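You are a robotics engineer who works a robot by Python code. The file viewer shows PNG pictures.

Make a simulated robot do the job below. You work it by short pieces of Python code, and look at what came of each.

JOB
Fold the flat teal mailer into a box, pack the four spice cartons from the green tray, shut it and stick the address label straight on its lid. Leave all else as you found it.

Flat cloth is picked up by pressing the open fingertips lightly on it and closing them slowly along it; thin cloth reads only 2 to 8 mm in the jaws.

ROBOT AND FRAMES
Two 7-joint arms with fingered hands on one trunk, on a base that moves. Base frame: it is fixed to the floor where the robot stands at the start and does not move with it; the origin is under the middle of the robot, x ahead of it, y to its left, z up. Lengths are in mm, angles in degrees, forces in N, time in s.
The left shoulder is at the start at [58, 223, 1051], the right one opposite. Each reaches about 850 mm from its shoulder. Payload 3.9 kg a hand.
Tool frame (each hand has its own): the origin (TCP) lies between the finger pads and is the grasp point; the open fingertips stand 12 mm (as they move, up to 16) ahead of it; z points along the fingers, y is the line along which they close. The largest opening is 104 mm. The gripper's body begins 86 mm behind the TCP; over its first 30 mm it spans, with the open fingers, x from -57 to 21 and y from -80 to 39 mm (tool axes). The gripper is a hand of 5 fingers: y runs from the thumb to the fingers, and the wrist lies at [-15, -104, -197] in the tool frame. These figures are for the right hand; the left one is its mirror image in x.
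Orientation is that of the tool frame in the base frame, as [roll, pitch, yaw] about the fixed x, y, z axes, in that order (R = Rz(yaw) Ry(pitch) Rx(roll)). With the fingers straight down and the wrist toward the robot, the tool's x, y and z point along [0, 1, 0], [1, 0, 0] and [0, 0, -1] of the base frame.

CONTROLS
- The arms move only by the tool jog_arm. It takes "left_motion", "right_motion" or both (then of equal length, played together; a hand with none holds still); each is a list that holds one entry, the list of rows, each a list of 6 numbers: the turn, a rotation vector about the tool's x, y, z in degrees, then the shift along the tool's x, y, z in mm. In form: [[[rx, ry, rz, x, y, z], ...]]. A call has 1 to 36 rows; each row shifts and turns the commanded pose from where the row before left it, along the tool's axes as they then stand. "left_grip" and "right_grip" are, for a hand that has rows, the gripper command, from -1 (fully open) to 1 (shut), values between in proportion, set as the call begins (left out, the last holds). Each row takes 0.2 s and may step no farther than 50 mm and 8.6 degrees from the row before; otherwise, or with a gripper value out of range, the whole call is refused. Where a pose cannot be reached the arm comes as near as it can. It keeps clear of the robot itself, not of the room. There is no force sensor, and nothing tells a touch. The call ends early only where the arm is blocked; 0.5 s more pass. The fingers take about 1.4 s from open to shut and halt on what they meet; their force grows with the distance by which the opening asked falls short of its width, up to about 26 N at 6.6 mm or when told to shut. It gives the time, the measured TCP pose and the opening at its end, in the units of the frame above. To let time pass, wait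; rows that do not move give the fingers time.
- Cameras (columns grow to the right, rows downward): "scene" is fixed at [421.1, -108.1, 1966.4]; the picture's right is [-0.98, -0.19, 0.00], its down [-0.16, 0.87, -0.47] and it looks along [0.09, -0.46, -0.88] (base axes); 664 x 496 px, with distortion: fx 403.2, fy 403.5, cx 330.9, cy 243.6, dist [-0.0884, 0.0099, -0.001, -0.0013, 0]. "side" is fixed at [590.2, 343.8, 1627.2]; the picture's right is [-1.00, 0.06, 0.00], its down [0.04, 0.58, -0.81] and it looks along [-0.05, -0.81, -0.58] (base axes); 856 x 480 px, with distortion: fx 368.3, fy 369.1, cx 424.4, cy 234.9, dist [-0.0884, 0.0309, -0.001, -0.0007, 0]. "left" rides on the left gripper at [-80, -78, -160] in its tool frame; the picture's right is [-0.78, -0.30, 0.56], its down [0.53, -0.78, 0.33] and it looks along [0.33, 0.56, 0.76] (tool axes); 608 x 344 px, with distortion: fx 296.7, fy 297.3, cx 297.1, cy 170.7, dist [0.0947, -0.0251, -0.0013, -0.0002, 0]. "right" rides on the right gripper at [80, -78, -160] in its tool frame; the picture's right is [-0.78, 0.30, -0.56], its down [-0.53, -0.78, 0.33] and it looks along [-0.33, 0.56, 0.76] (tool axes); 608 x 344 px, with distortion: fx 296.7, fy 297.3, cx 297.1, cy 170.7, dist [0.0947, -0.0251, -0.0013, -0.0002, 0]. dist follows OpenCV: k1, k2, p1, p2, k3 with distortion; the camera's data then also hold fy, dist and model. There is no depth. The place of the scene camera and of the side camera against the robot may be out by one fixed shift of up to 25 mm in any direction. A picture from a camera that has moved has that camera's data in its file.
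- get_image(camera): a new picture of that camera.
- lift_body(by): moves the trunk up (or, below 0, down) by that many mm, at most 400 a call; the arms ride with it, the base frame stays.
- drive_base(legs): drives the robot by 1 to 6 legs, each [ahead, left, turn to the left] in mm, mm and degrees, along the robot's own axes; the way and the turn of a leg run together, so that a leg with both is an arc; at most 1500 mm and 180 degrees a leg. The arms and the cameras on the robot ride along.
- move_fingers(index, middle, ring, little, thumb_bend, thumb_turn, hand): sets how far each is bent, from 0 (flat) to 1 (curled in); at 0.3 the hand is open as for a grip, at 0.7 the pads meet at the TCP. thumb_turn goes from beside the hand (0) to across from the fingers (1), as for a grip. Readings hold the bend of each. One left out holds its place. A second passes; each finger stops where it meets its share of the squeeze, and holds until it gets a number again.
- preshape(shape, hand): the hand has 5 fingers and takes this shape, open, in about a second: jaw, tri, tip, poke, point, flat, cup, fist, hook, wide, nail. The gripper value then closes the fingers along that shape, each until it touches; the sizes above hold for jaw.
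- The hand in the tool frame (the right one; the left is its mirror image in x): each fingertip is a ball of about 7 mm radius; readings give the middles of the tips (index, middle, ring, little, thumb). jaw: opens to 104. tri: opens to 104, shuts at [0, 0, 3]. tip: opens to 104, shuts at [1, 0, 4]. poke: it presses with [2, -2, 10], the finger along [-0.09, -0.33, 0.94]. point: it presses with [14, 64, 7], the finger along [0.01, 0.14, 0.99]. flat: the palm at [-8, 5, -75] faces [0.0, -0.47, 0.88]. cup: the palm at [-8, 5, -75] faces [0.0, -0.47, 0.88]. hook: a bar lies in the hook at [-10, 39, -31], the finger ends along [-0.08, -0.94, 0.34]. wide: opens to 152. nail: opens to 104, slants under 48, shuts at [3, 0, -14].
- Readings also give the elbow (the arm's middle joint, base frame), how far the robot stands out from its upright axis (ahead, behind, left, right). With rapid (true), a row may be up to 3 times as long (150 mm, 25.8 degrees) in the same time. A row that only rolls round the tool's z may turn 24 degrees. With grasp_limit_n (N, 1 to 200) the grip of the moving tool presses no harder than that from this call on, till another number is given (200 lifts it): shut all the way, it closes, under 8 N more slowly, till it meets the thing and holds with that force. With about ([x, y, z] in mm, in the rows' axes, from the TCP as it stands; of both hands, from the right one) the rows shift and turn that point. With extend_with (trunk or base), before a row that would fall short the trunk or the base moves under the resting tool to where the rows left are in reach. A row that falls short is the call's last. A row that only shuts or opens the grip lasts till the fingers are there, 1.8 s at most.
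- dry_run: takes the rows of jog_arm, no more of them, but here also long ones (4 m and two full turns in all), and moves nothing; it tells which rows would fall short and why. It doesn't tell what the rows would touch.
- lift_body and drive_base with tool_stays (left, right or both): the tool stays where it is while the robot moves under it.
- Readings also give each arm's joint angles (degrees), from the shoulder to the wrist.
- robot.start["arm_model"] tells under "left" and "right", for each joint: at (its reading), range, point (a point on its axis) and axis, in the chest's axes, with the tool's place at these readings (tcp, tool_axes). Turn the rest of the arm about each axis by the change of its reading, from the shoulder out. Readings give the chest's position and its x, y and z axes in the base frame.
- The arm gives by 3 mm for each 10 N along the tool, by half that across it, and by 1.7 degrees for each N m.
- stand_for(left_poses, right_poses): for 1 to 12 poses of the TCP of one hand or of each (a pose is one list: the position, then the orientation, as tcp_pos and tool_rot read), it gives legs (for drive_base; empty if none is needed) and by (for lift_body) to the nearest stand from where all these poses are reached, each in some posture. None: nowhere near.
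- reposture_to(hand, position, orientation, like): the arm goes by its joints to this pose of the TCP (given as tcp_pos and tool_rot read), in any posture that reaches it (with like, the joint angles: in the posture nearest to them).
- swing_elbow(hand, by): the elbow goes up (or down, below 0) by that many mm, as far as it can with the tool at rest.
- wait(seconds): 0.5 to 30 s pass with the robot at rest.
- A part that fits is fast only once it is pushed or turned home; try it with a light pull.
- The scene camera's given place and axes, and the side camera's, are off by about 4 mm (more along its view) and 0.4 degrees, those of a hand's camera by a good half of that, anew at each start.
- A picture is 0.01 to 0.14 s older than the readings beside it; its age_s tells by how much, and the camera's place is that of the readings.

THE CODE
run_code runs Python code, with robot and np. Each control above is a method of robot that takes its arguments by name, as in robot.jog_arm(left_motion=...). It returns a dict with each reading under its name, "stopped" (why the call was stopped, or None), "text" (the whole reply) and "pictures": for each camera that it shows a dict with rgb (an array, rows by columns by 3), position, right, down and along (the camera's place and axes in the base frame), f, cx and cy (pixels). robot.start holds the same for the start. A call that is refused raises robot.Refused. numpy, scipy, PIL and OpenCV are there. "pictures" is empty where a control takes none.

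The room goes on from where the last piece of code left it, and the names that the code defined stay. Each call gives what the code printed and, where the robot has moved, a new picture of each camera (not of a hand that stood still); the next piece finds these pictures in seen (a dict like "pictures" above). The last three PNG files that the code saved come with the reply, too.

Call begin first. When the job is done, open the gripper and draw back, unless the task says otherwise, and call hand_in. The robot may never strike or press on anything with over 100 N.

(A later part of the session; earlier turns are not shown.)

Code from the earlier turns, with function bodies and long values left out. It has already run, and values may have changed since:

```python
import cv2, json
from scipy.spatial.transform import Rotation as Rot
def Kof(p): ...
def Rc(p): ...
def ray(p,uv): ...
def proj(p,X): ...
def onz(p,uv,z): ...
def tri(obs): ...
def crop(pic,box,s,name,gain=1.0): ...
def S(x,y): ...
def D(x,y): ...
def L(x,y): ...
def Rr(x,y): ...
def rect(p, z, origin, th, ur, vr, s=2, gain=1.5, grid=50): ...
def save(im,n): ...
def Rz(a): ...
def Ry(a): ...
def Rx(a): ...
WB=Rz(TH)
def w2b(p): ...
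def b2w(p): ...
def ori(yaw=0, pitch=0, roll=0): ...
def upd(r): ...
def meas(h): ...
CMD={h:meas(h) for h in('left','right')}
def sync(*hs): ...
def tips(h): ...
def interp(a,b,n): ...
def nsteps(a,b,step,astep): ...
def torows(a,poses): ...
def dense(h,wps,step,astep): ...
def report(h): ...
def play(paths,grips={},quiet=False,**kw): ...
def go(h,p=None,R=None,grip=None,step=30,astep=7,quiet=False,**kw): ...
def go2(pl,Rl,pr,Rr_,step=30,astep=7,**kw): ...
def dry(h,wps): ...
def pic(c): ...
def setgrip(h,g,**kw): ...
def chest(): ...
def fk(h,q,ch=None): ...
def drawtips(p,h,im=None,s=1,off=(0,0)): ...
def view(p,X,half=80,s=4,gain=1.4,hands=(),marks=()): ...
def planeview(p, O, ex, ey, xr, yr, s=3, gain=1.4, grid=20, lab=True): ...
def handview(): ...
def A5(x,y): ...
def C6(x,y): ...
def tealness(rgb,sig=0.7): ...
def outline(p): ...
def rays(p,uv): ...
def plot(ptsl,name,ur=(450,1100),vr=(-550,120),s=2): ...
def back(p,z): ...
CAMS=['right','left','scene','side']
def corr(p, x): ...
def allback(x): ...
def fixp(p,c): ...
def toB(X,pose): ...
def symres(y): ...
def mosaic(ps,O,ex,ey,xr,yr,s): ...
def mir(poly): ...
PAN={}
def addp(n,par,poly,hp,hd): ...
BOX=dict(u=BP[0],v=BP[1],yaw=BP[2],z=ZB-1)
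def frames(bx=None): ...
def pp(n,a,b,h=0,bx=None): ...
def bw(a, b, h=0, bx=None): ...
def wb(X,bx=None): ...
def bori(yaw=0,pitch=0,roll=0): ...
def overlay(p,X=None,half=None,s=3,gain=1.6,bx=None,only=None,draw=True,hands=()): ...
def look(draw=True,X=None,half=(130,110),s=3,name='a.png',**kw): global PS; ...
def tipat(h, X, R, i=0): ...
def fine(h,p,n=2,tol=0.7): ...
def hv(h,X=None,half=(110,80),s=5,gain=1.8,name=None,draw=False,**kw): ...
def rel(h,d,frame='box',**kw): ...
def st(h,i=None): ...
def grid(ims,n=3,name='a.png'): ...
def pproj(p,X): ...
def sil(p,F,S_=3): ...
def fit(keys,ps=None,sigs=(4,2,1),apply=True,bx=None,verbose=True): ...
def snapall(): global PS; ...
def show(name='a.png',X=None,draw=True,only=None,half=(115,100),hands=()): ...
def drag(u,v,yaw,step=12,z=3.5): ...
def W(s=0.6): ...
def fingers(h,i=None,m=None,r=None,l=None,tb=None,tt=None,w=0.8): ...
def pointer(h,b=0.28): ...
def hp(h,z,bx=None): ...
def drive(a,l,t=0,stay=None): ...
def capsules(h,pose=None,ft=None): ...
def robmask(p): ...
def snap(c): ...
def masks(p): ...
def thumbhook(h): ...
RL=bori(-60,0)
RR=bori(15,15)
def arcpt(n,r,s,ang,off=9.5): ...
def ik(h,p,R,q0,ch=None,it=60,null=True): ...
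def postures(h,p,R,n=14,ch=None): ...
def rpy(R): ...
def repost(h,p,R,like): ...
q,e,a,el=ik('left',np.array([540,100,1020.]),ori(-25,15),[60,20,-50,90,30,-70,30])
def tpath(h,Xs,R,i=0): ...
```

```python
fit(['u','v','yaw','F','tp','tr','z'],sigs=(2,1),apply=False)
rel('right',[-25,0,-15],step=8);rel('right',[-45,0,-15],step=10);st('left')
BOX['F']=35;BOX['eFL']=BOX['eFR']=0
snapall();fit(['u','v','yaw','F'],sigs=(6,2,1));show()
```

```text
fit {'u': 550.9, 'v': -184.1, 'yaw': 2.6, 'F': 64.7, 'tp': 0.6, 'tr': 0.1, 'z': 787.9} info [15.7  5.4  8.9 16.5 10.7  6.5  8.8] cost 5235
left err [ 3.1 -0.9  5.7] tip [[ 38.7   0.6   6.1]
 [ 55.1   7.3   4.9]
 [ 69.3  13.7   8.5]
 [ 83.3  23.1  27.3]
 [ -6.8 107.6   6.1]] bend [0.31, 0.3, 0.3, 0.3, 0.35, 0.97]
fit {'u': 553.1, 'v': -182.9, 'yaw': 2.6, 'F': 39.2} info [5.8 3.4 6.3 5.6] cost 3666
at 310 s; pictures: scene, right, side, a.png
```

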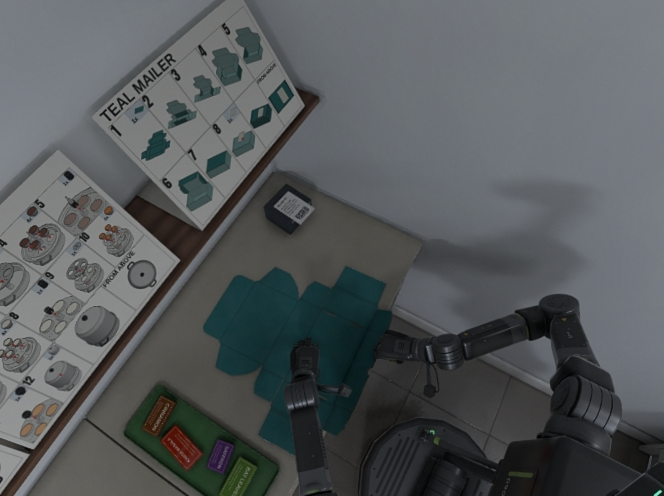

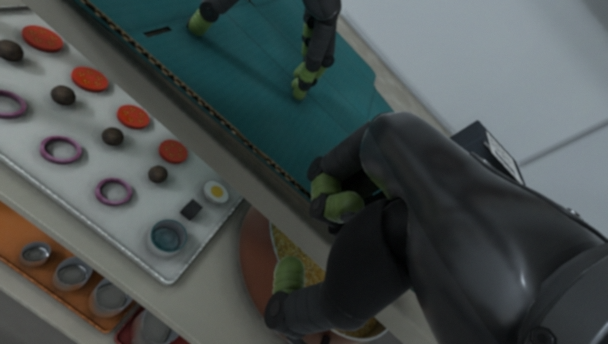

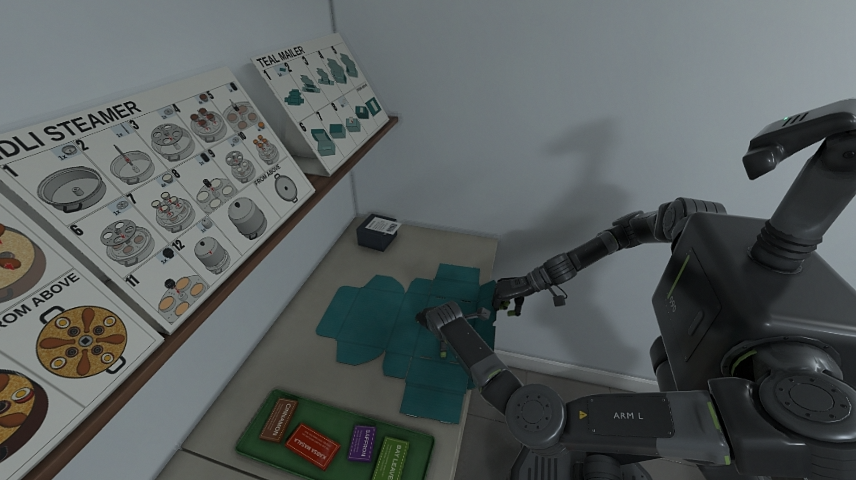

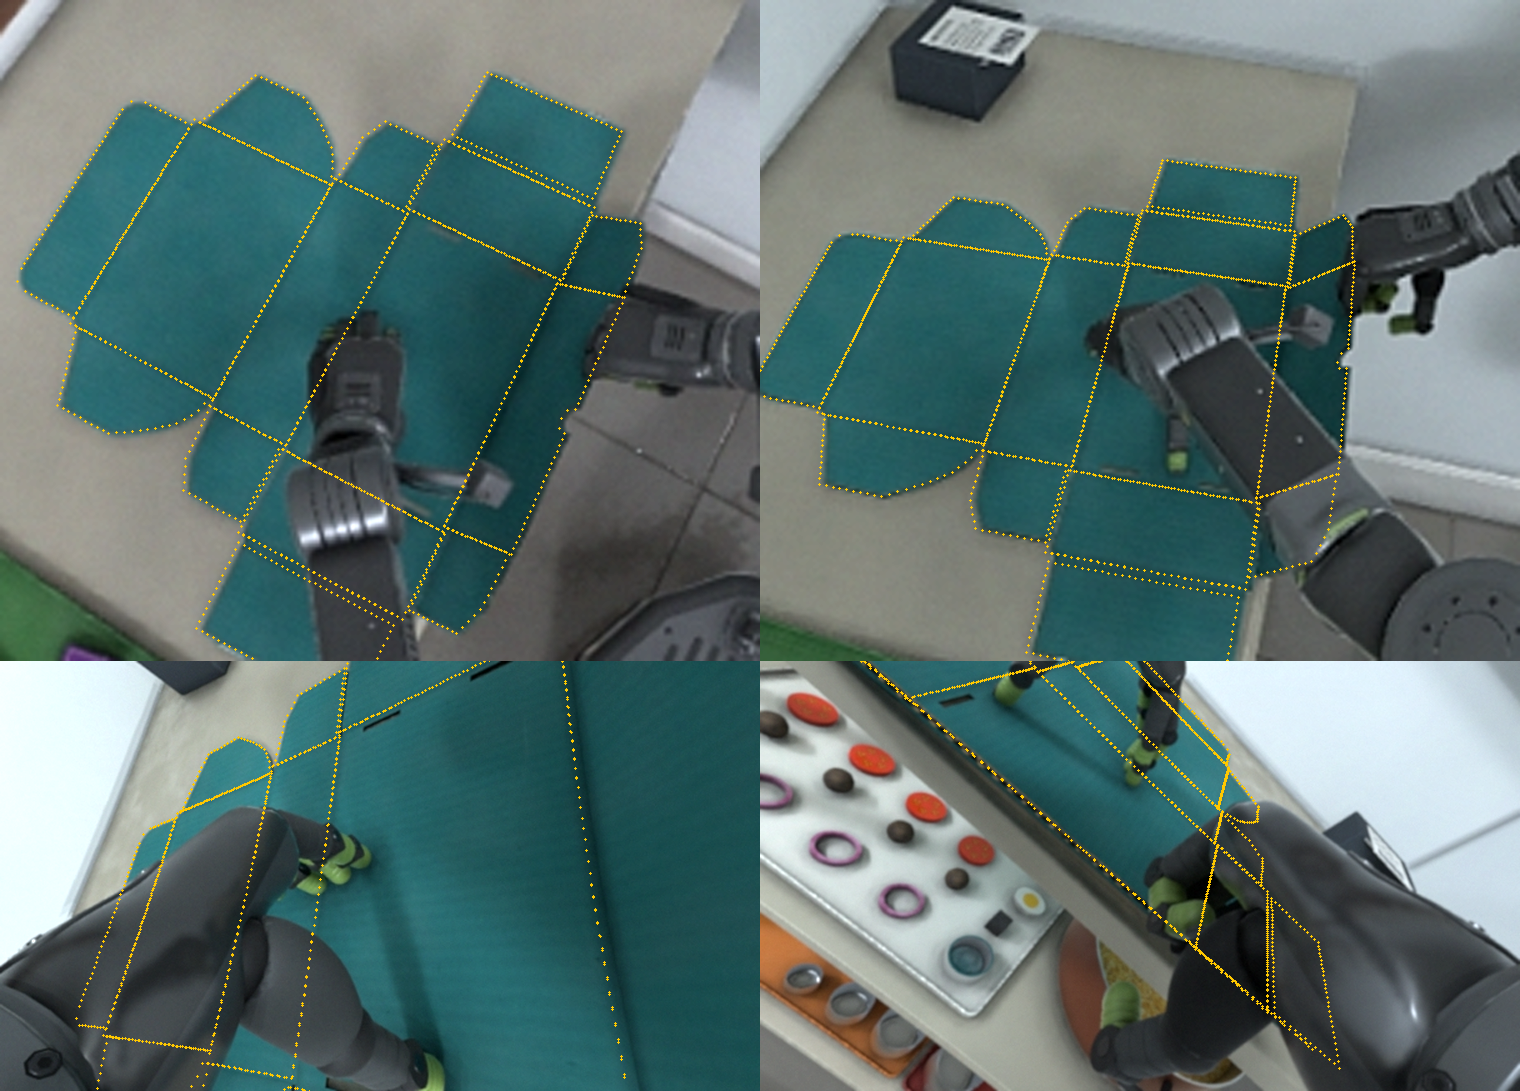

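```python
rel('right',[-15,0,70]);rel('left',[0,0,90])
drive(0,0,-17,'both')
for h in CMD: report(h)
pointer('right',0.0)
snapall();fit(['u','v','yaw','F'],sigs=(3,1))
RL=bori(-85,0);RR=bori(20,12)
dry('left',[(bw(-8,5,60),RL),(bw(-8,5,3),RL)])
dry('right',[(tipat('right',bw(-190,-10,40),RR),RR)]+[(tipat('right',arcpt('F',62,-20,a,8.5),RR),RR) for a in(35,90,120)])
o=postures('left',bw(-8,5,3),RL,1);o=postures('right',tipat('right',bw(-160,-10,25),RR),RR,1)
```

```text
drive None [ 20.  -18.3   0. ] -17.9
left tcp [ 568.6 -133.5  878.4] err [0. 0. 0.] aerr [0. 0. 0.] w 94.2 elb [ 402.  246. 1082.] q [ 66  29 -74  83  62 -54   9]
right tcp [ 398.5 -246.1  879.7] err [0. 0. 0.] aerr [0. 0. 0.] w 35.9 elb [  13. -473.  978.] q [ 26  42 -45 124  25 -58  30]
right [[12.8, 96.3, -25.6], [-10.2, -15.9, -46.9], [-24.3, -18.1, -54.6], [-41.3, -18.9, -58.2], [40.5, 56.1, -46.6]]
fit {'u': 548.8, 'v': -182.0, 'yaw': 2.5, 'F': 42.4} info [11.8  4.6  9.  16.2] cost 2606
every row is in reach
left fingertips at the last pose, as now bent (base frame): [[440.0, -394.0, 786.0], [456.0, -398.0, 785.0], [472.0, -401.0, 789.0], [488.0, -402.0, 808.0], [467.0, -280.0, 788.0]]
every row is in reach
right fingertips at the last pose, as now bent (base frame): [[407.0, -352.0, 841.0], [301.0, -382.0, 852.0], [299.0, -397.0, 857.0], [298.0, -411.0, 860.0], [361.0, -327.0, 854.0]]
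left [ 55.  16. -65.  64.  70. -53. -29.] margin 39.0 elbow [ 377.  181. 1017.]
right [ 11.  51. -50. 120.  21. -36.  23.] margin 24.0 elbow [ -63. -479.  989.]
at 327 s; pictures: scene, right, left, side
```

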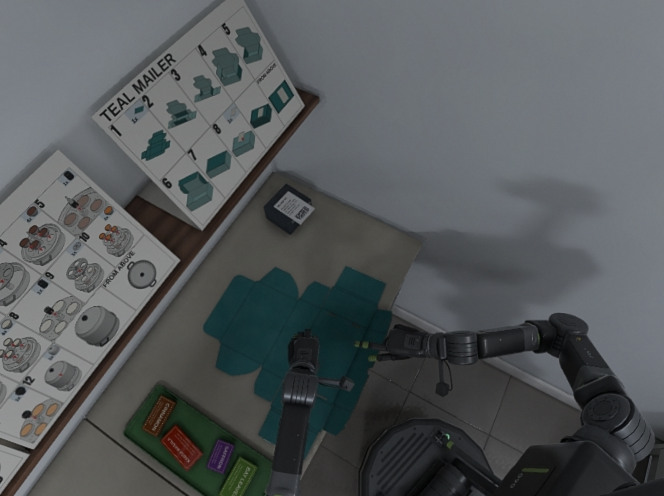

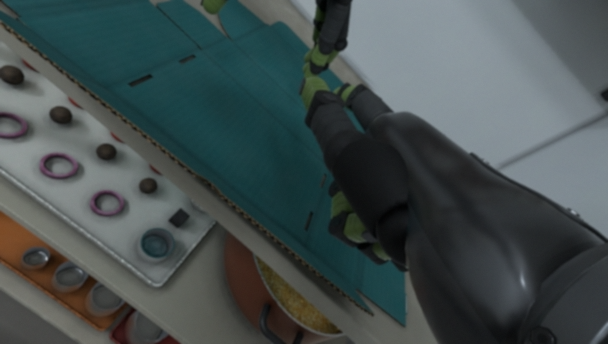

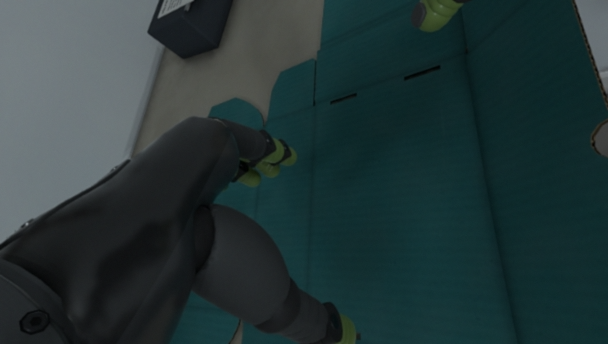

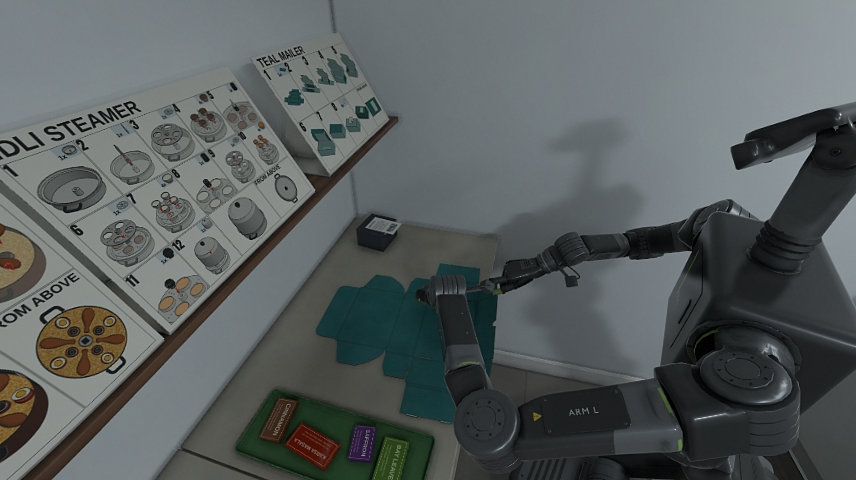

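```python
def polydist(Q,poly):
    P2=poly[:,:2];d=np.full(len(Q),1e9);ins=np.zeros(len(Q),bool)
    for i in range(len(P2)):
        A,B_=P2[i],P2[(i+1)%len(P2)];t=np.clip((Q[:,:2]-A)@(B_-A)/((B_-A)@(B_-A)),0,1)
        d=np.minimum(d,np.linalg.norm(Q[:,:2]-A-t[:,None]*(B_-A),axis=1))
        c=((A[1]>Q[:,1])!=(B_[1]>Q[:,1]))&(Q[:,0]<(B_[0]-A[0])*(Q[:,1]-A[1])/(B_[1]-A[1]+1e-9)+A[0]);ins^=c
    d[ins]=0;return np.hypot(d,Q[:,2])
def cpts(C): 
    return np.vstack([A+(B_-A)*np.linspace(0,1,8)[:,None] for A,B_,r,n in C]),np.repeat([c[2] for c in C],8),np.repeat([c[3] for c in C],8)
def clear(poses,bx=None,lim=8,fts={}):
    o=[];CP={h:cpts(capsules(h,poses[h],fts.get(h))) for h in poses}
    F=frames(bx)
    for h,(Q,r,nm) in CP.items():
        for n,(R,t) in F.items():
            d=polydist((Q-t)@R,PAN[n]['poly'])-r-1.5
            for part in set(nm[d<lim]): o.append('%s.%s-%s:%d'%(h[0],part,n,d[nm==part].min()))
        d=np.where(Q[:,0]>453,Q[:,2]-780,np.hypot(453-Q[:,0],np.maximum(Q[:,2]-780,0)))-r
        for part in set(nm[d<lim]): o.append('%s.%s-table:%d'%(h[0],part,d[nm==part].min()))
    if len(CP)==2:
        (Q,r,nm),(Q2,r2,nm2)=CP['left'],CP['right'];d=np.linalg.norm(Q[:,None]-Q2[None],axis=2)-r[:,None]-r2[None]
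        i,j=np.unravel_index(d.argmin(),d.shape);o.append('HANDS %s-%s:%d'%(nm[i],nm2[j],d.min()))
    return ' '.join(o)
def wbx(**k): b=dict(BOX);b.update(k);return b
fingers('right',0.0,1,1,1,w=0.5)
PL=(bw(-8,5,8),RL)
for a in(42,90,120): print(a,clear({'left':PL,'right':(tipat('right',arcpt('F',62,-20,a,8.5),RR),RR)},wbx(F=a)))
go('right',tipat('right',bw(-200,-40,75),RR),RR,quiet=True);go('right',tipat('right',bw(-165,-20,24),RR),RR)
go('left',bw(-8,5,60),RL,quiet=True);go('left',bw(-8,5,13),RL,step=15,quiet=True);go('left',bw(-8,5,-3),RL,step=4);st('left')
snapall();fit(['u','v','yaw','F'],sigs=(2,1));show()
```

```text
42 l.f0-base:-2 l.f2-base:0 l.f1-base:-4 l.th-base:-4 l.f0-table:3 l.f2-table:5 l.f1-table:1 l.th-table:1 r.f0-F:-2 HANDS f0-f0:104
90 l.f0-base:-2 l.f2-base:0 l.f1-base:-4 l.th-base:-4 l.f0-table:3 l.f2-table:5 l.f1-table:1 l.th-table:1 r.f0-F:-1 HANDS palm-f0:54
120 l.f0-base:-2 l.f2-base:0 l.f1-base:-4 l.th-base:-4 l.th-F:0 l.f0-table:3 l.f2-table:5 l.f1-table:1 l.th-table:1 r.f0-F:-1 HANDS f0-f0:28
right tcp [ 309.1 -256.9  763. ] err [ 1.5 -1.9 -1.3] aerr [-0.2  0.   0.1] w 38.4 elb [ -68. -484.  991.] q [ 10  52 -49 119  22 -35  22]
left tcp [ 541.1 -178.2  793.1] err [ 0.5 -0.9 10.7] aerr [-1.5 -0.7 -0. ] w 93.3 elb [ 386.  189. 1040.] q [ 60  18 -74  65  77 -46 -28]
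left err [ 0.5 -0.9 10.7] tip [[ -9.  -53.9   6.9]
 [  8.6 -52.9   7.1]
 [ 24.2 -52.3   9.2]
 [ 40.7 -48.2  28. ]
 [-13.2  63.3   4.8]] bend [0.31, 0.31, 0.3, 0.3, 0.35, 0.97]
fit {'u': 550.6, 'v': -180.7, 'yaw': 2.3, 'F': 42.5} info [13.7  5.3  7.7 12. ] cost 2874
at 337 s; pictures: scene, right, left, side, a.png
```

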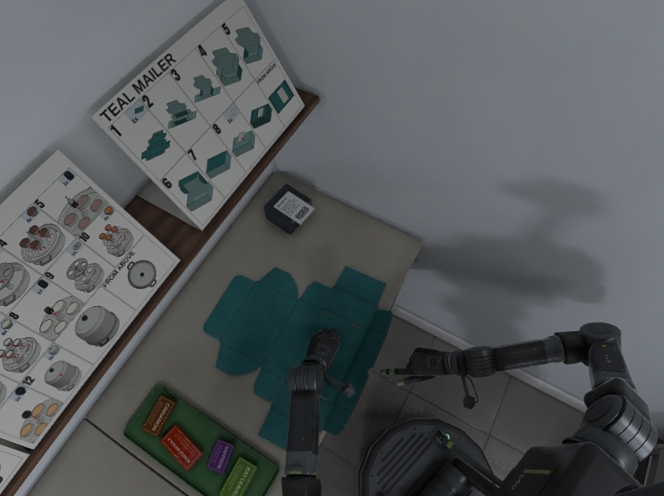

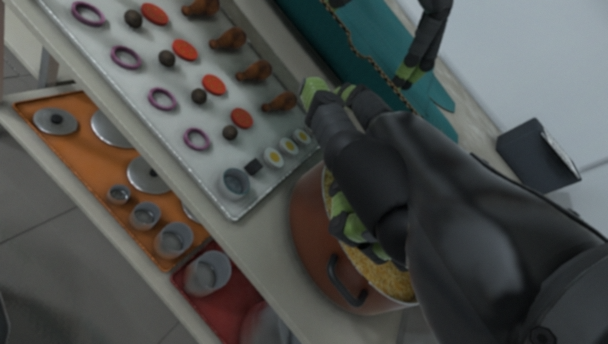

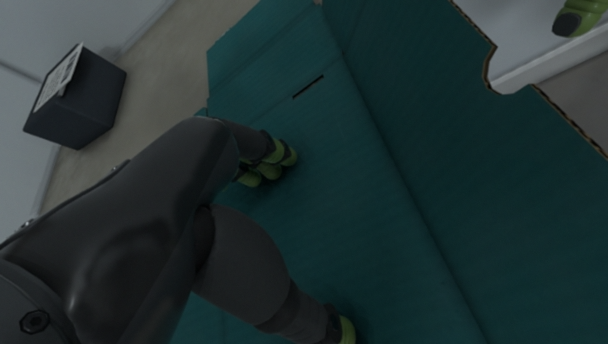

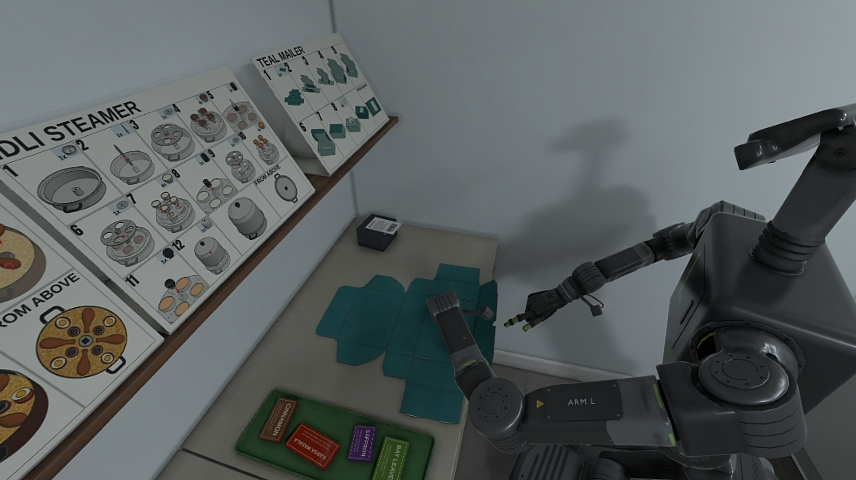

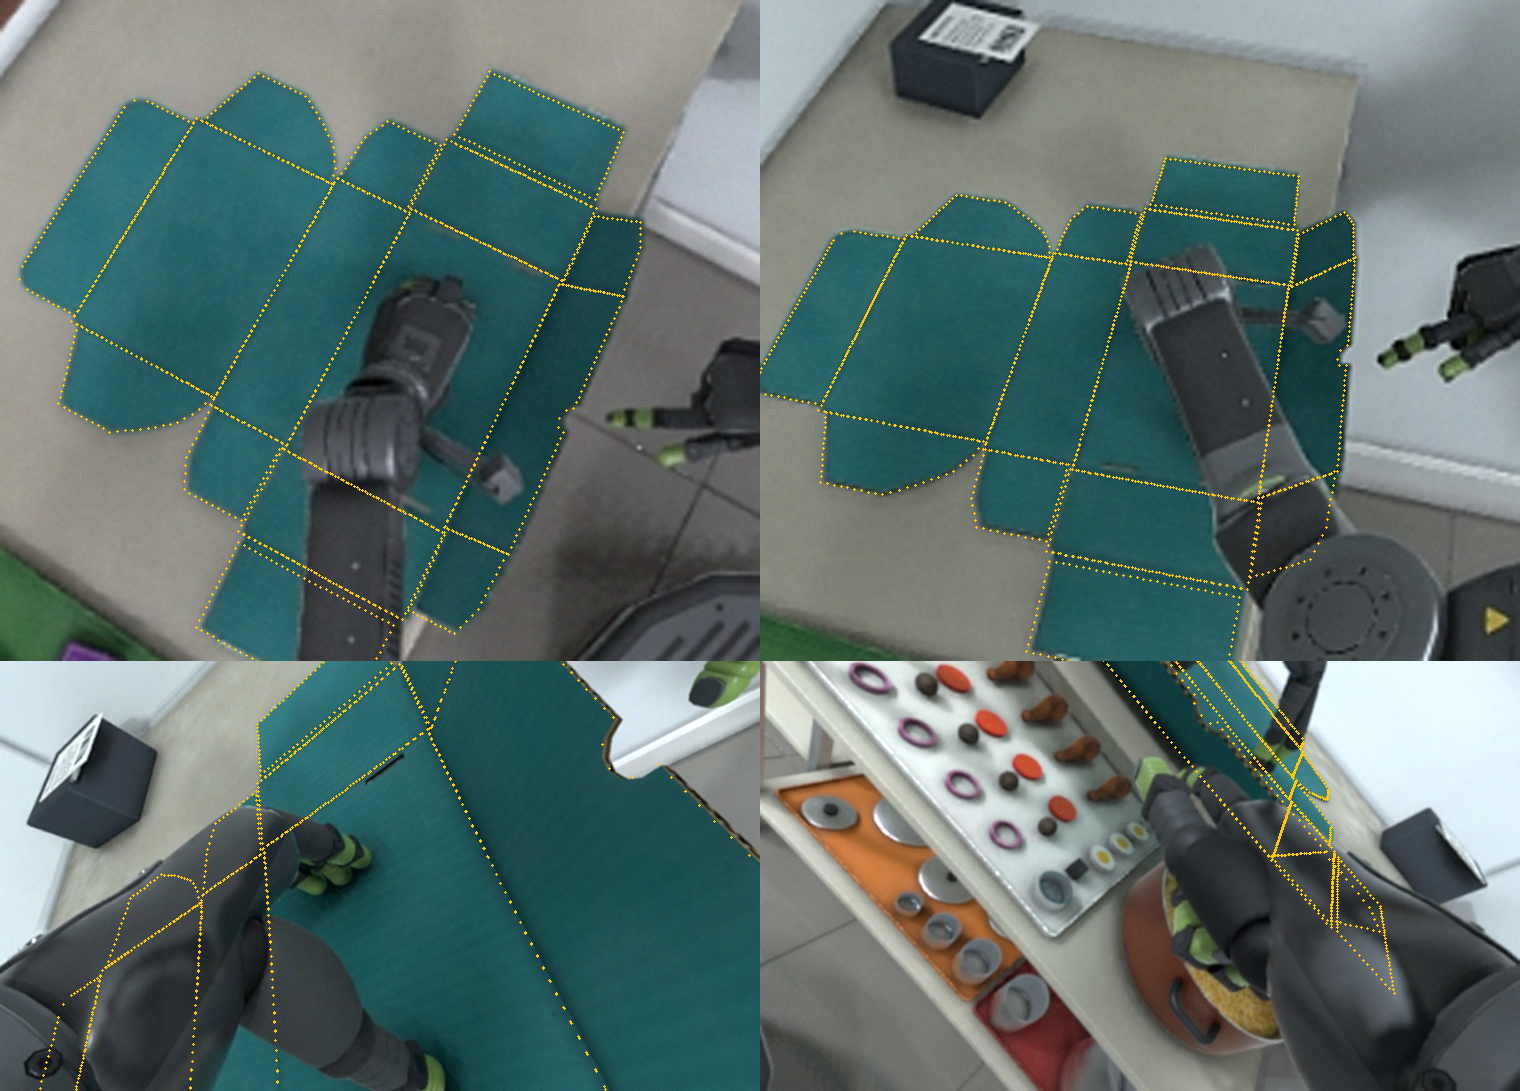

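```python
go('right',tipat('right',arcpt('F',62,-22,36,8.5),RR),RR,step=10,quiet=True)
play({'right':tpath('right',[arcpt('F',62,-22,a,8.5) for a in range(40,101,5)],RR)});st('right',0);st('left')
BOX['F']=95
snapall();fit(['u','v','yaw','F'],sigs=(4,2,1));show()
```

```text
right tcp [ 399.6 -251.6  802.3] err [-1.2 -0.2  0.4] aerr [-0.  -0.8  0.4] w 38.8 elb [  12. -473.  982.] q [ 27  44 -52 110  34 -42  15]
right err [-1.2 -0.1  0.4] tip [-75.1 -22.7  62.9] bend [0.0, 1.0, 1.0, 1.0, 0.34, 0.18]
left err [ 1.2 -2.2 11.6] tip [[ -9.7 -56.5   7.5]
 [  8.2 -56.8   6.5]
 [ 23.5 -54.7   9.7]
 [ 39.9 -50.6  28.5]
 [-14.2  58.3   4.2]] bend [0.31, 0.29, 0.3, 0.3, 0.37, 0.97]
fit {'u': 549.2, 'v': -184.5, 'yaw': 2.8, 'F': 100.5} info [10.9  2.9  6.5  0. ] cost 4506
at 344 s; pictures: scene, right, side, a.png
```

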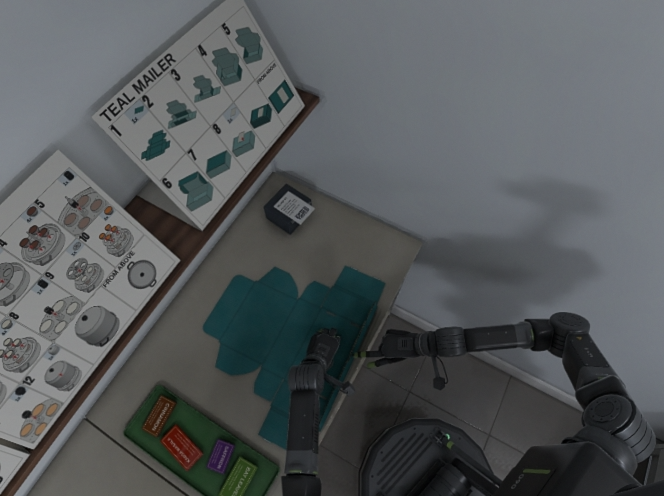

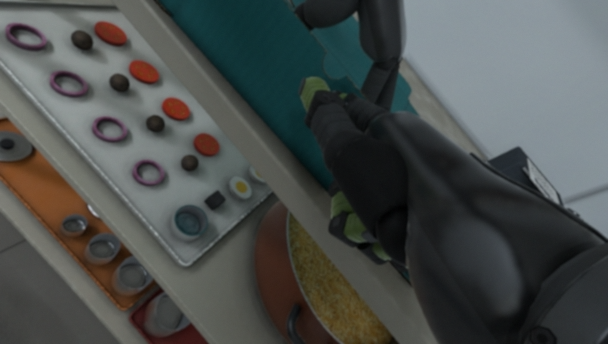

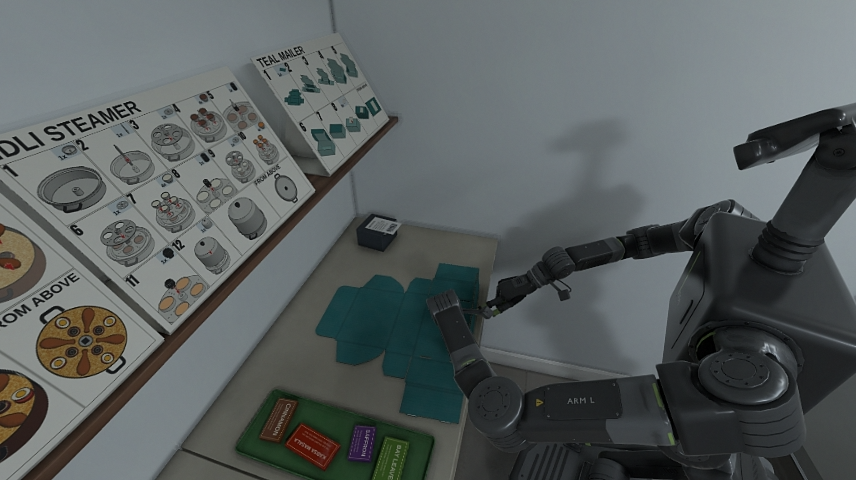

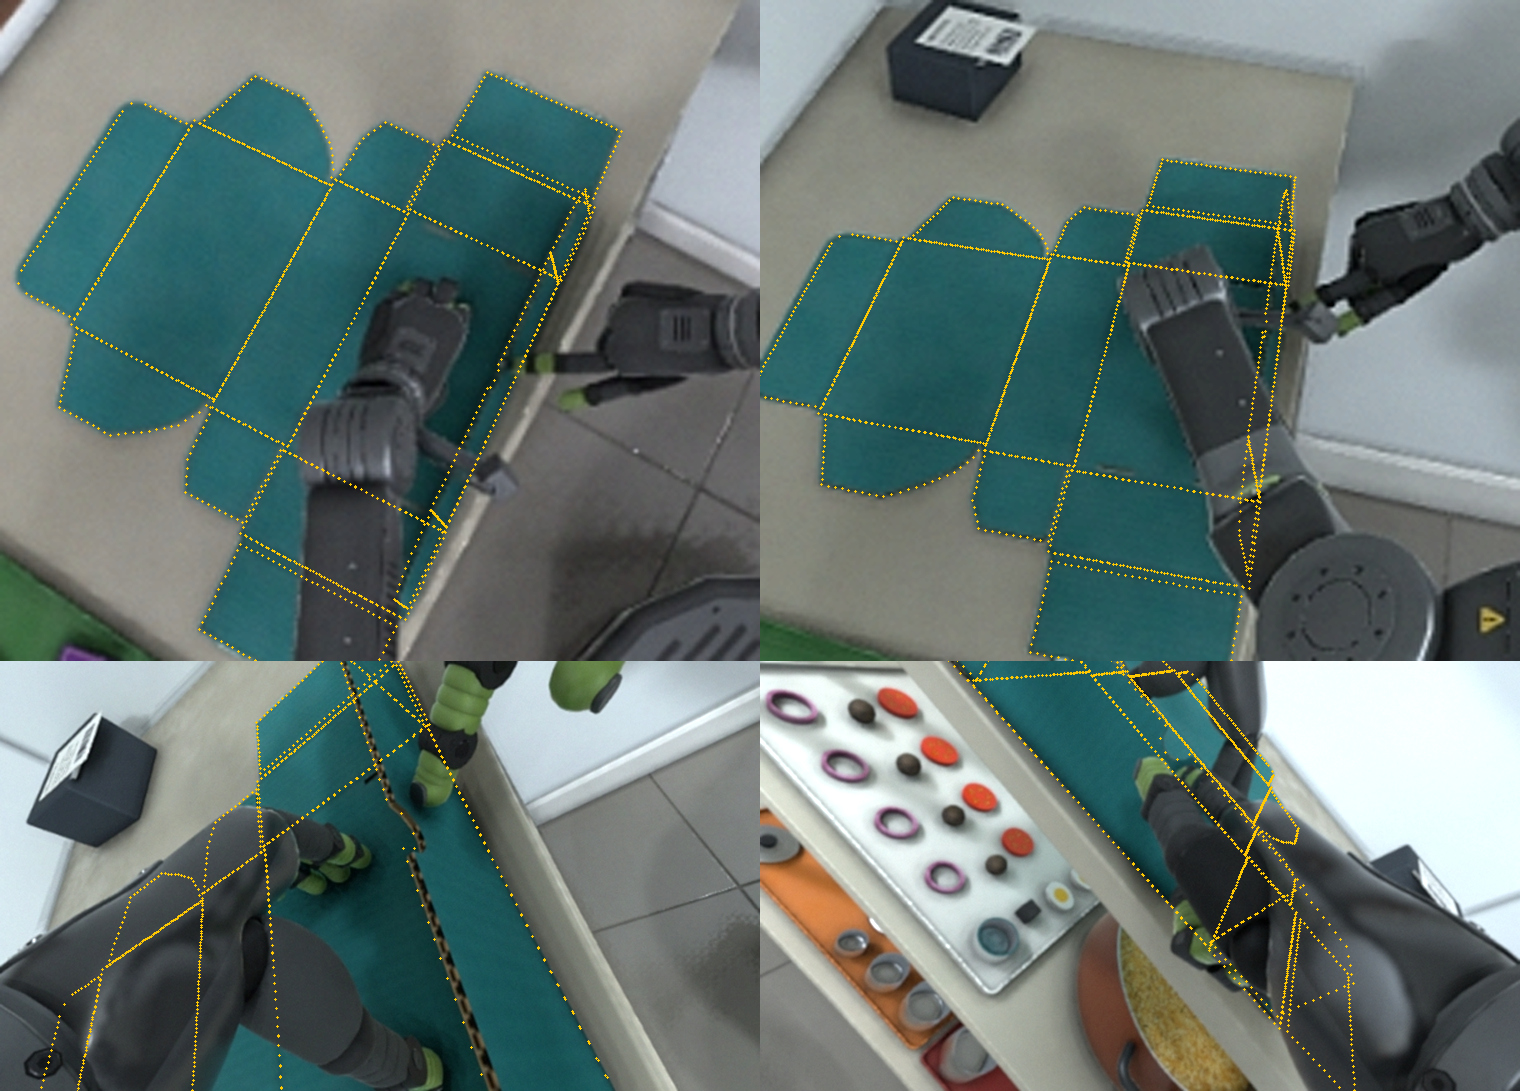

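```python
def freeedge(n,step=4):
    d=PAN[n];V=d['poly'];o=[];tg=[]
    for i in range(len(V)):
        A,B_=V[i],V[(i+1)%len(V)]
        k=max(1,int(np.linalg.norm(A-B_)/step));Q=A+(B_-A)*((np.arange(k)+.5)/k)[:,None]
        keep=np.linalg.norm(np.cross(Q-d['hp'],d['hd']),axis=1)>6
        for m,e in PAN.items():
            if e['par']==n: keep&=polydist(Q,e['poly'])>1
        o+=list(Q[keep]);tg+=[(B_-A)/np.linalg.norm(B_-A)]*int(keep.sum())
    return np.array(o).reshape(-1,3),np.array(tg).reshape(-1,3)
FE={n:freeedge(n) for n in PAN if n!='base'}
def visible(p,Q,F,skip):
    o=b2w(p['position']);v=np.ones(len(Q),bool)
    for n,(R,t) in F.items():
        if n==skip: continue
        ol=(o-t)@R;ql=(Q-t)@R;den=ol[2]-ql[:,2];s=ol[2]/np.where(np.abs(den)<1e-6,1e-6,den)
        c=(s>0)&(s<1)&(np.abs(ql[:,2])>2.5)
        if c.any():
            X=ol+(ql[c]-ol)*s[c,None];X[:,2]=0;v[np.where(c)[0][polydist(X,PAN[n]['poly'])==0]]=False
    return v
def desc(n):
    o=[n]
    for m,e in PAN.items():
        if e['par']==n: o+=desc(m)
    return o
def edgescore(bx,names,ps):
    F=frames(bx);tot=0
    for p in ps:
        if 'lg' not in p: p['lg']=np.log(cv2.GaussianBlur(p['rgb'].astype(np.float32),(0,0),0.7)+8)
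        H,W_=p['rob'].shape;wt=1.0 if p['cam'] in CMD else 0.7
        for n in names:
            R,t=F[n];Q=FE[n][0]@R.T+t
            if not len(Q): continue
            uv,z=pproj(p,Q);uv2,_=pproj(p,Q+FE[n][1]@R.T)
            ok=(z>30)&(uv[:,0]>5)&(uv[:,1]>5)&(uv[:,0]<W_-6)&(uv[:,1]<H-6)
            ok[ok]&=p['rob'][uv[ok,1].astype(int),uv[ok,0].astype(int)]==0
            if ok.any(): ok[ok]&=visible(p,Q[ok],F,n)
            if not ok.any(): continue
            tg=(uv2-uv)[ok];ln=np.linalg.norm(tg,axis=1);nr=np.c_[-tg[:,1],tg[:,0]]/(ln[:,None]+1e-9)
            w=np.clip(2.2*p['f']/z[ok],1.3,5)[:,None]
            sm=lambda q:cv2.remap(p['lg'],q[:,0].astype(np.float32)[None],q[:,1].astype(np.float32)[None],cv2.INTER_LINEAR)[0]
            a,c,b=sm(uv[ok]-nr*w),sm(uv[ok]),sm(uv[ok]+nr*w)
            ch=lambda x:x[:,0]-x[:,2]
            g=np.minimum(np.abs(a-b).mean(1),0.25)+np.clip(ch(c)-np.maximum(ch(a),ch(b)),0,0.6)*1.5-0.03
            tot+=wt*(g*np.minimum(ln,1.5)).sum()
    return tot
def scan(n,lo,hi,step=1,names=None,ps=None,apply=True):
    ps=ps or list(PS.values());A=np.arange(lo,hi+1e-6,step)
    sc=np.array([edgescore(wbx(**{n:a}),names or desc(n),ps) for a in A])
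    pk=[i for i in np.argsort(-sc) if sc[i]==sc[max(0,i-3):i+4].max()][:3]
    print('scan',n,[(float(A[i]),round(float(sc[i]),1)) for i in pk])
    if apply: BOX[n]=float(A[pk[0]])
scan('F',70,120)
play({'right':tpath('right',[arcpt('F',62,-22,a,8.5) for a in range(104,121,4)],RR)});st('right',0);st('left')
snapall();scan('F',90,130)
play({'right':tpath('right',[arcpt('F',62,-22,a,8.5) for a in range(115,64,-10)],RR)})
snapall();scan('F',60,120);show()
```

```text
scan F [(99.0, 52.5), (83.0, 10.6), (76.0, 8.9)]
right tcp [ 419.5 -255.5  795.6] err [-0.6 -1.8 -1.8] aerr [-0.1 -0.3  0.2] w 36.5 elb [  29. -470.  979.] q [ 29  42 -53 106  36 -42  13]
right err [-0.7 -1.8 -1.8] tip [-53.9 -17.2  59.5] bend [0.0, 1.0, 1.0, 1.0, 0.34, 0.18]
left err [ 1.2 -2.8 10.7] tip [[ -8.7 -53.3   6.8]
 [  8.6 -53.5   5.8]
 [ 24.5 -51.8   9. ]
 [ 41.  -47.9  27.8]
 [-13.4  62.3   5.8]] bend [0.31, 0.3, 0.3, 0.3, 0.38, 0.97]
scan F [(115.0, 47.4), (90.0, 5.6), (124.0, 5.4)]
right tcp [ 363.4 -265.   787.1] err [ 0.  -2.3 -0.9] aerr [-0.1 -0.2  0.1] w 38.4 elb [ -28. -485.  990.] q [ 21  49 -51 114  32 -39  17]
scan F [(84.0, 41.4), (94.0, 9.5), (112.0, 7.4)]
at 351 s; pictures: scene, right, side, a.png
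```

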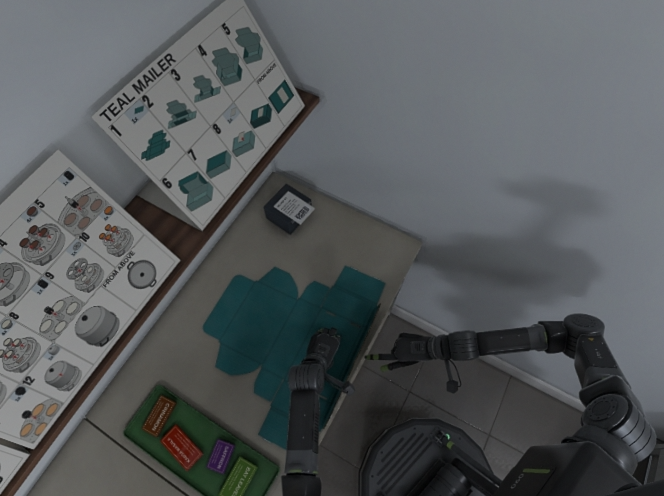

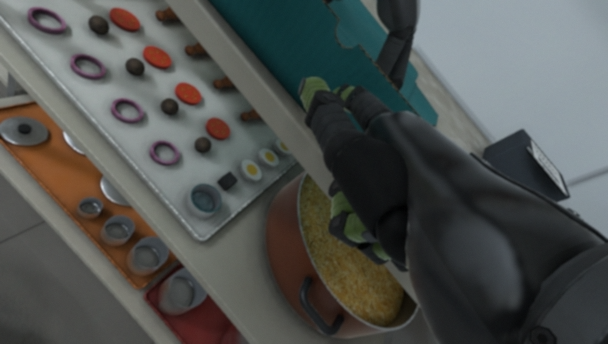

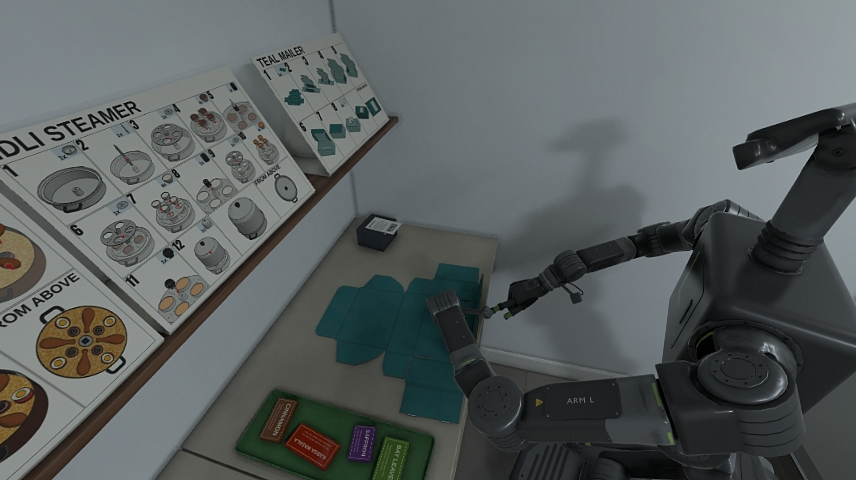

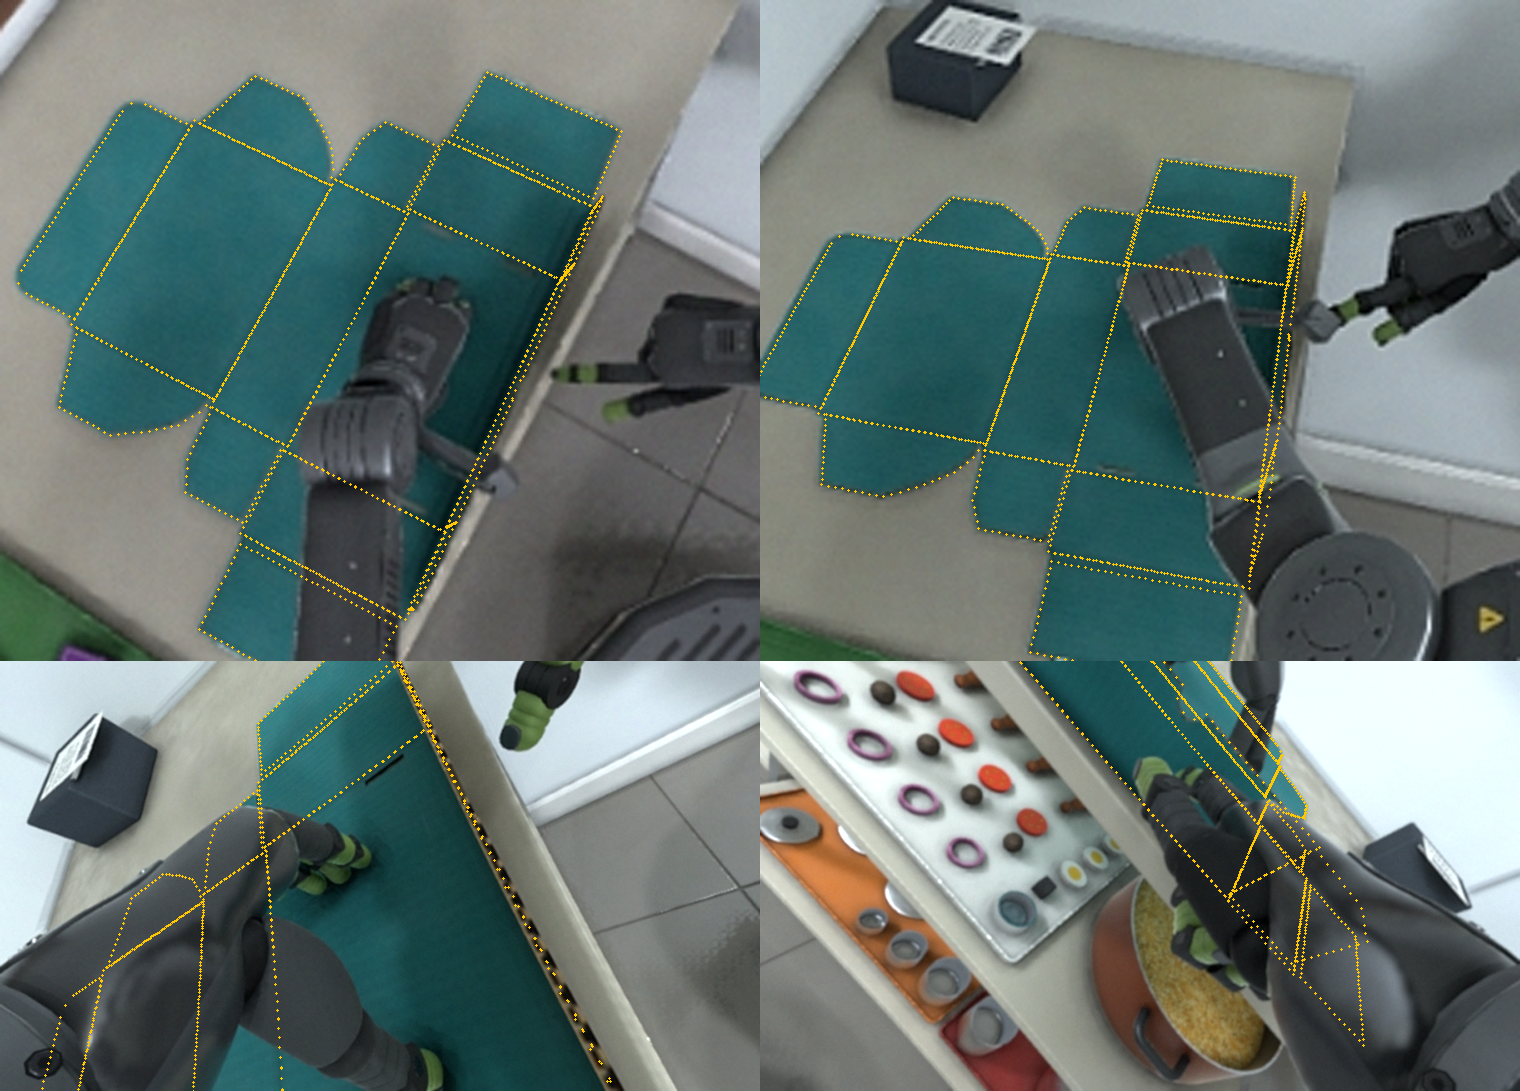

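```python
rel('left',[0,0,22]);go('left',bw(8,5,16),RL,quiet=True);go('left',bw(8,5,-3),RL,step=5,quiet=True)
snapall();scan('F',70,100)
play({'right':tpath('right',[arcpt('F',62,-22,a,8.5) for a in (75,85,95,105,112,118,122,125)],RR)});st('right',0)
snapall();scan('F',100,135)
play({'right':tpath('right',[arcpt('F',62,-22,a,8.5) for a in range(115,64,-10)],RR)})
snapall();fit(['u','v','yaw'],sigs=(2,1));scan('F',70,110,0.5);W(10);snapall();scan('F',70,110,0.5)
```

```text
scan F [(84.0, 30.9), (90.0, 18.6), (73.0, 5.8)]
right tcp [ 425.2 -254.4  795.1] err [-1.  -0.2 -1. ] aerr [-0.2 -0.4  0.3] w 39.3 elb [  34. -466.  981.] q [ 31  41 -54 105  37 -41  13]
right err [-1.1 -0.2 -1. ] tip [-47.5 -23.2  53.4] bend [0.0, 1.0, 1.0, 1.0, 0.34, 0.18]
scan F [(124.0, 61.6), (135.0, 4.7), (108.0, 4.3)]
right tcp [ 361.8 -257.8  792.8] err [-0.5 -2.1 -0.9] aerr [-0.2 -0.2  0. ] w 38.8 elb [ -26. -482.  992.] q [ 21  49 -51 116  30 -40  19]
fit {'u': 556.9, 'v': -185.1, 'yaw': 3.0} info [12.1  3.   7.8] cost 3501
scan F [(85.5, 38.3), (74.5, 10.2), (95.5, 5.4)]
scan F [(85.5, 35.2), (79.5, 13.5), (74.0, 10.6)]
at 375 s; pictures: scene, right, left, side
```

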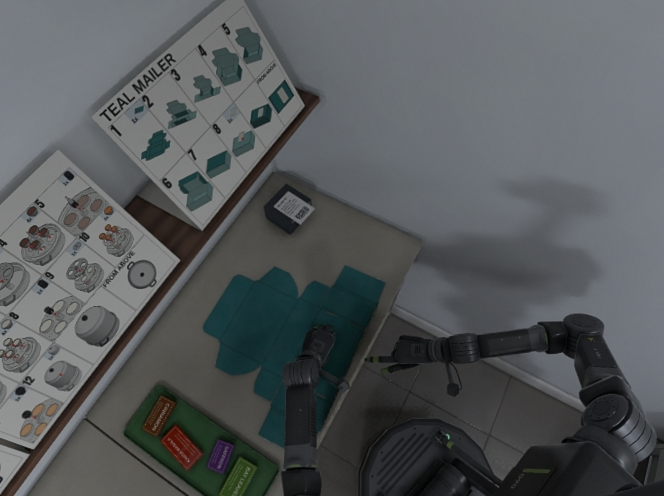

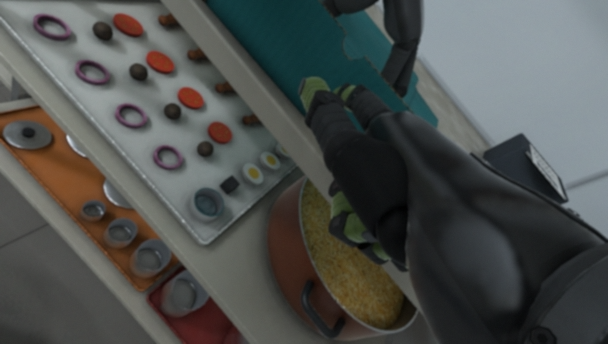

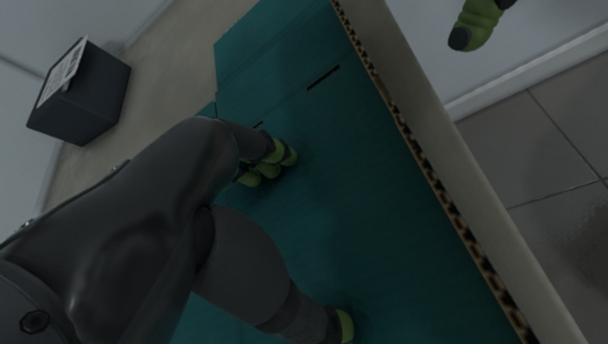

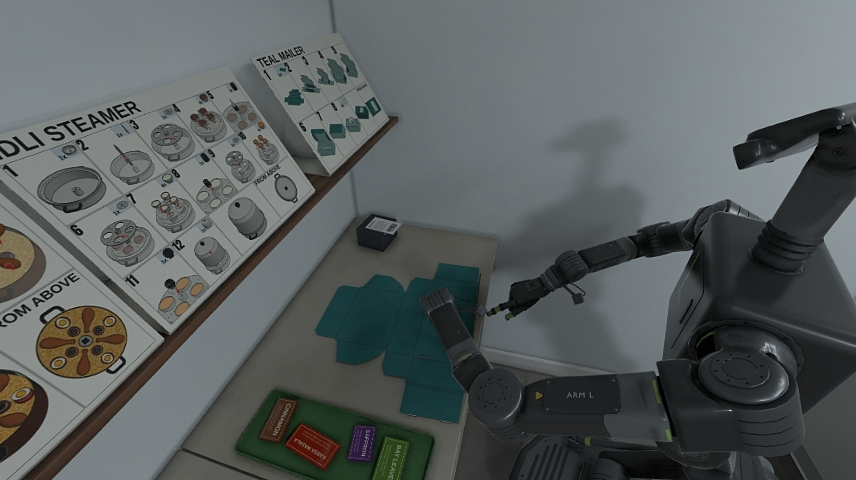

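```python
rel('left',[0,0,100]);go('left',bw(-10,150,160),bori(-50,0),quiet=True)
go('right',bw(-160,-150,120),bori(15,0),quiet=True)
snapall()
b1=fit(['u','v','yaw','F'],[PS['scene'],PS['side']],sigs=(2,1),apply=False)
b2=fit(['u','v','yaw','F'],[PS['left']],sigs=(2,1),apply=False)
b3=fit(['u','v','yaw','F'],[PS['right']],sigs=(2,1),apply=False)
BOX.update(u=b1['u'],v=b1['v'],yaw=b1['yaw'])
for c in CAMS: scan('F',70,110,0.5,ps=[PS[c]],apply=False)
scan('F',70,110,0.5);show()
```

```text
fit {'u': 552.0, 'v': -185.9, 'yaw': 3.0, 'F': 91.3} info [2.6 2.2 3.9 0.2] cost 2109
fit {'u': 550.2, 'v': -186.7, 'yaw': 2.9, 'F': 85.2} info [7.8 2.4 7.3 0. ] cost 1651
fit {'u': 550.5, 'v': -186.9, 'yaw': 3.2, 'F': 85.5} info [4.6 1.3 3.9 0. ] cost 445
scan F [(88.5, 26.9), (95.5, 3.3), (70.0, 2.6)]
scan F [(88.0, 61.0), (81.5, 19.2), (74.5, 11.3)]
scan F [(89.5, 3.9), (83.5, 3.6), (70.0, 2.6)]
scan F [(84.0, 0.0), (94.5, 0.0), (94.0, 0.0)]
scan F [(88.0, 87.1), (82.0, 24.2), (74.5, 15.8)]
at 383 s; pictures: scene, right, left, side, a.png
```

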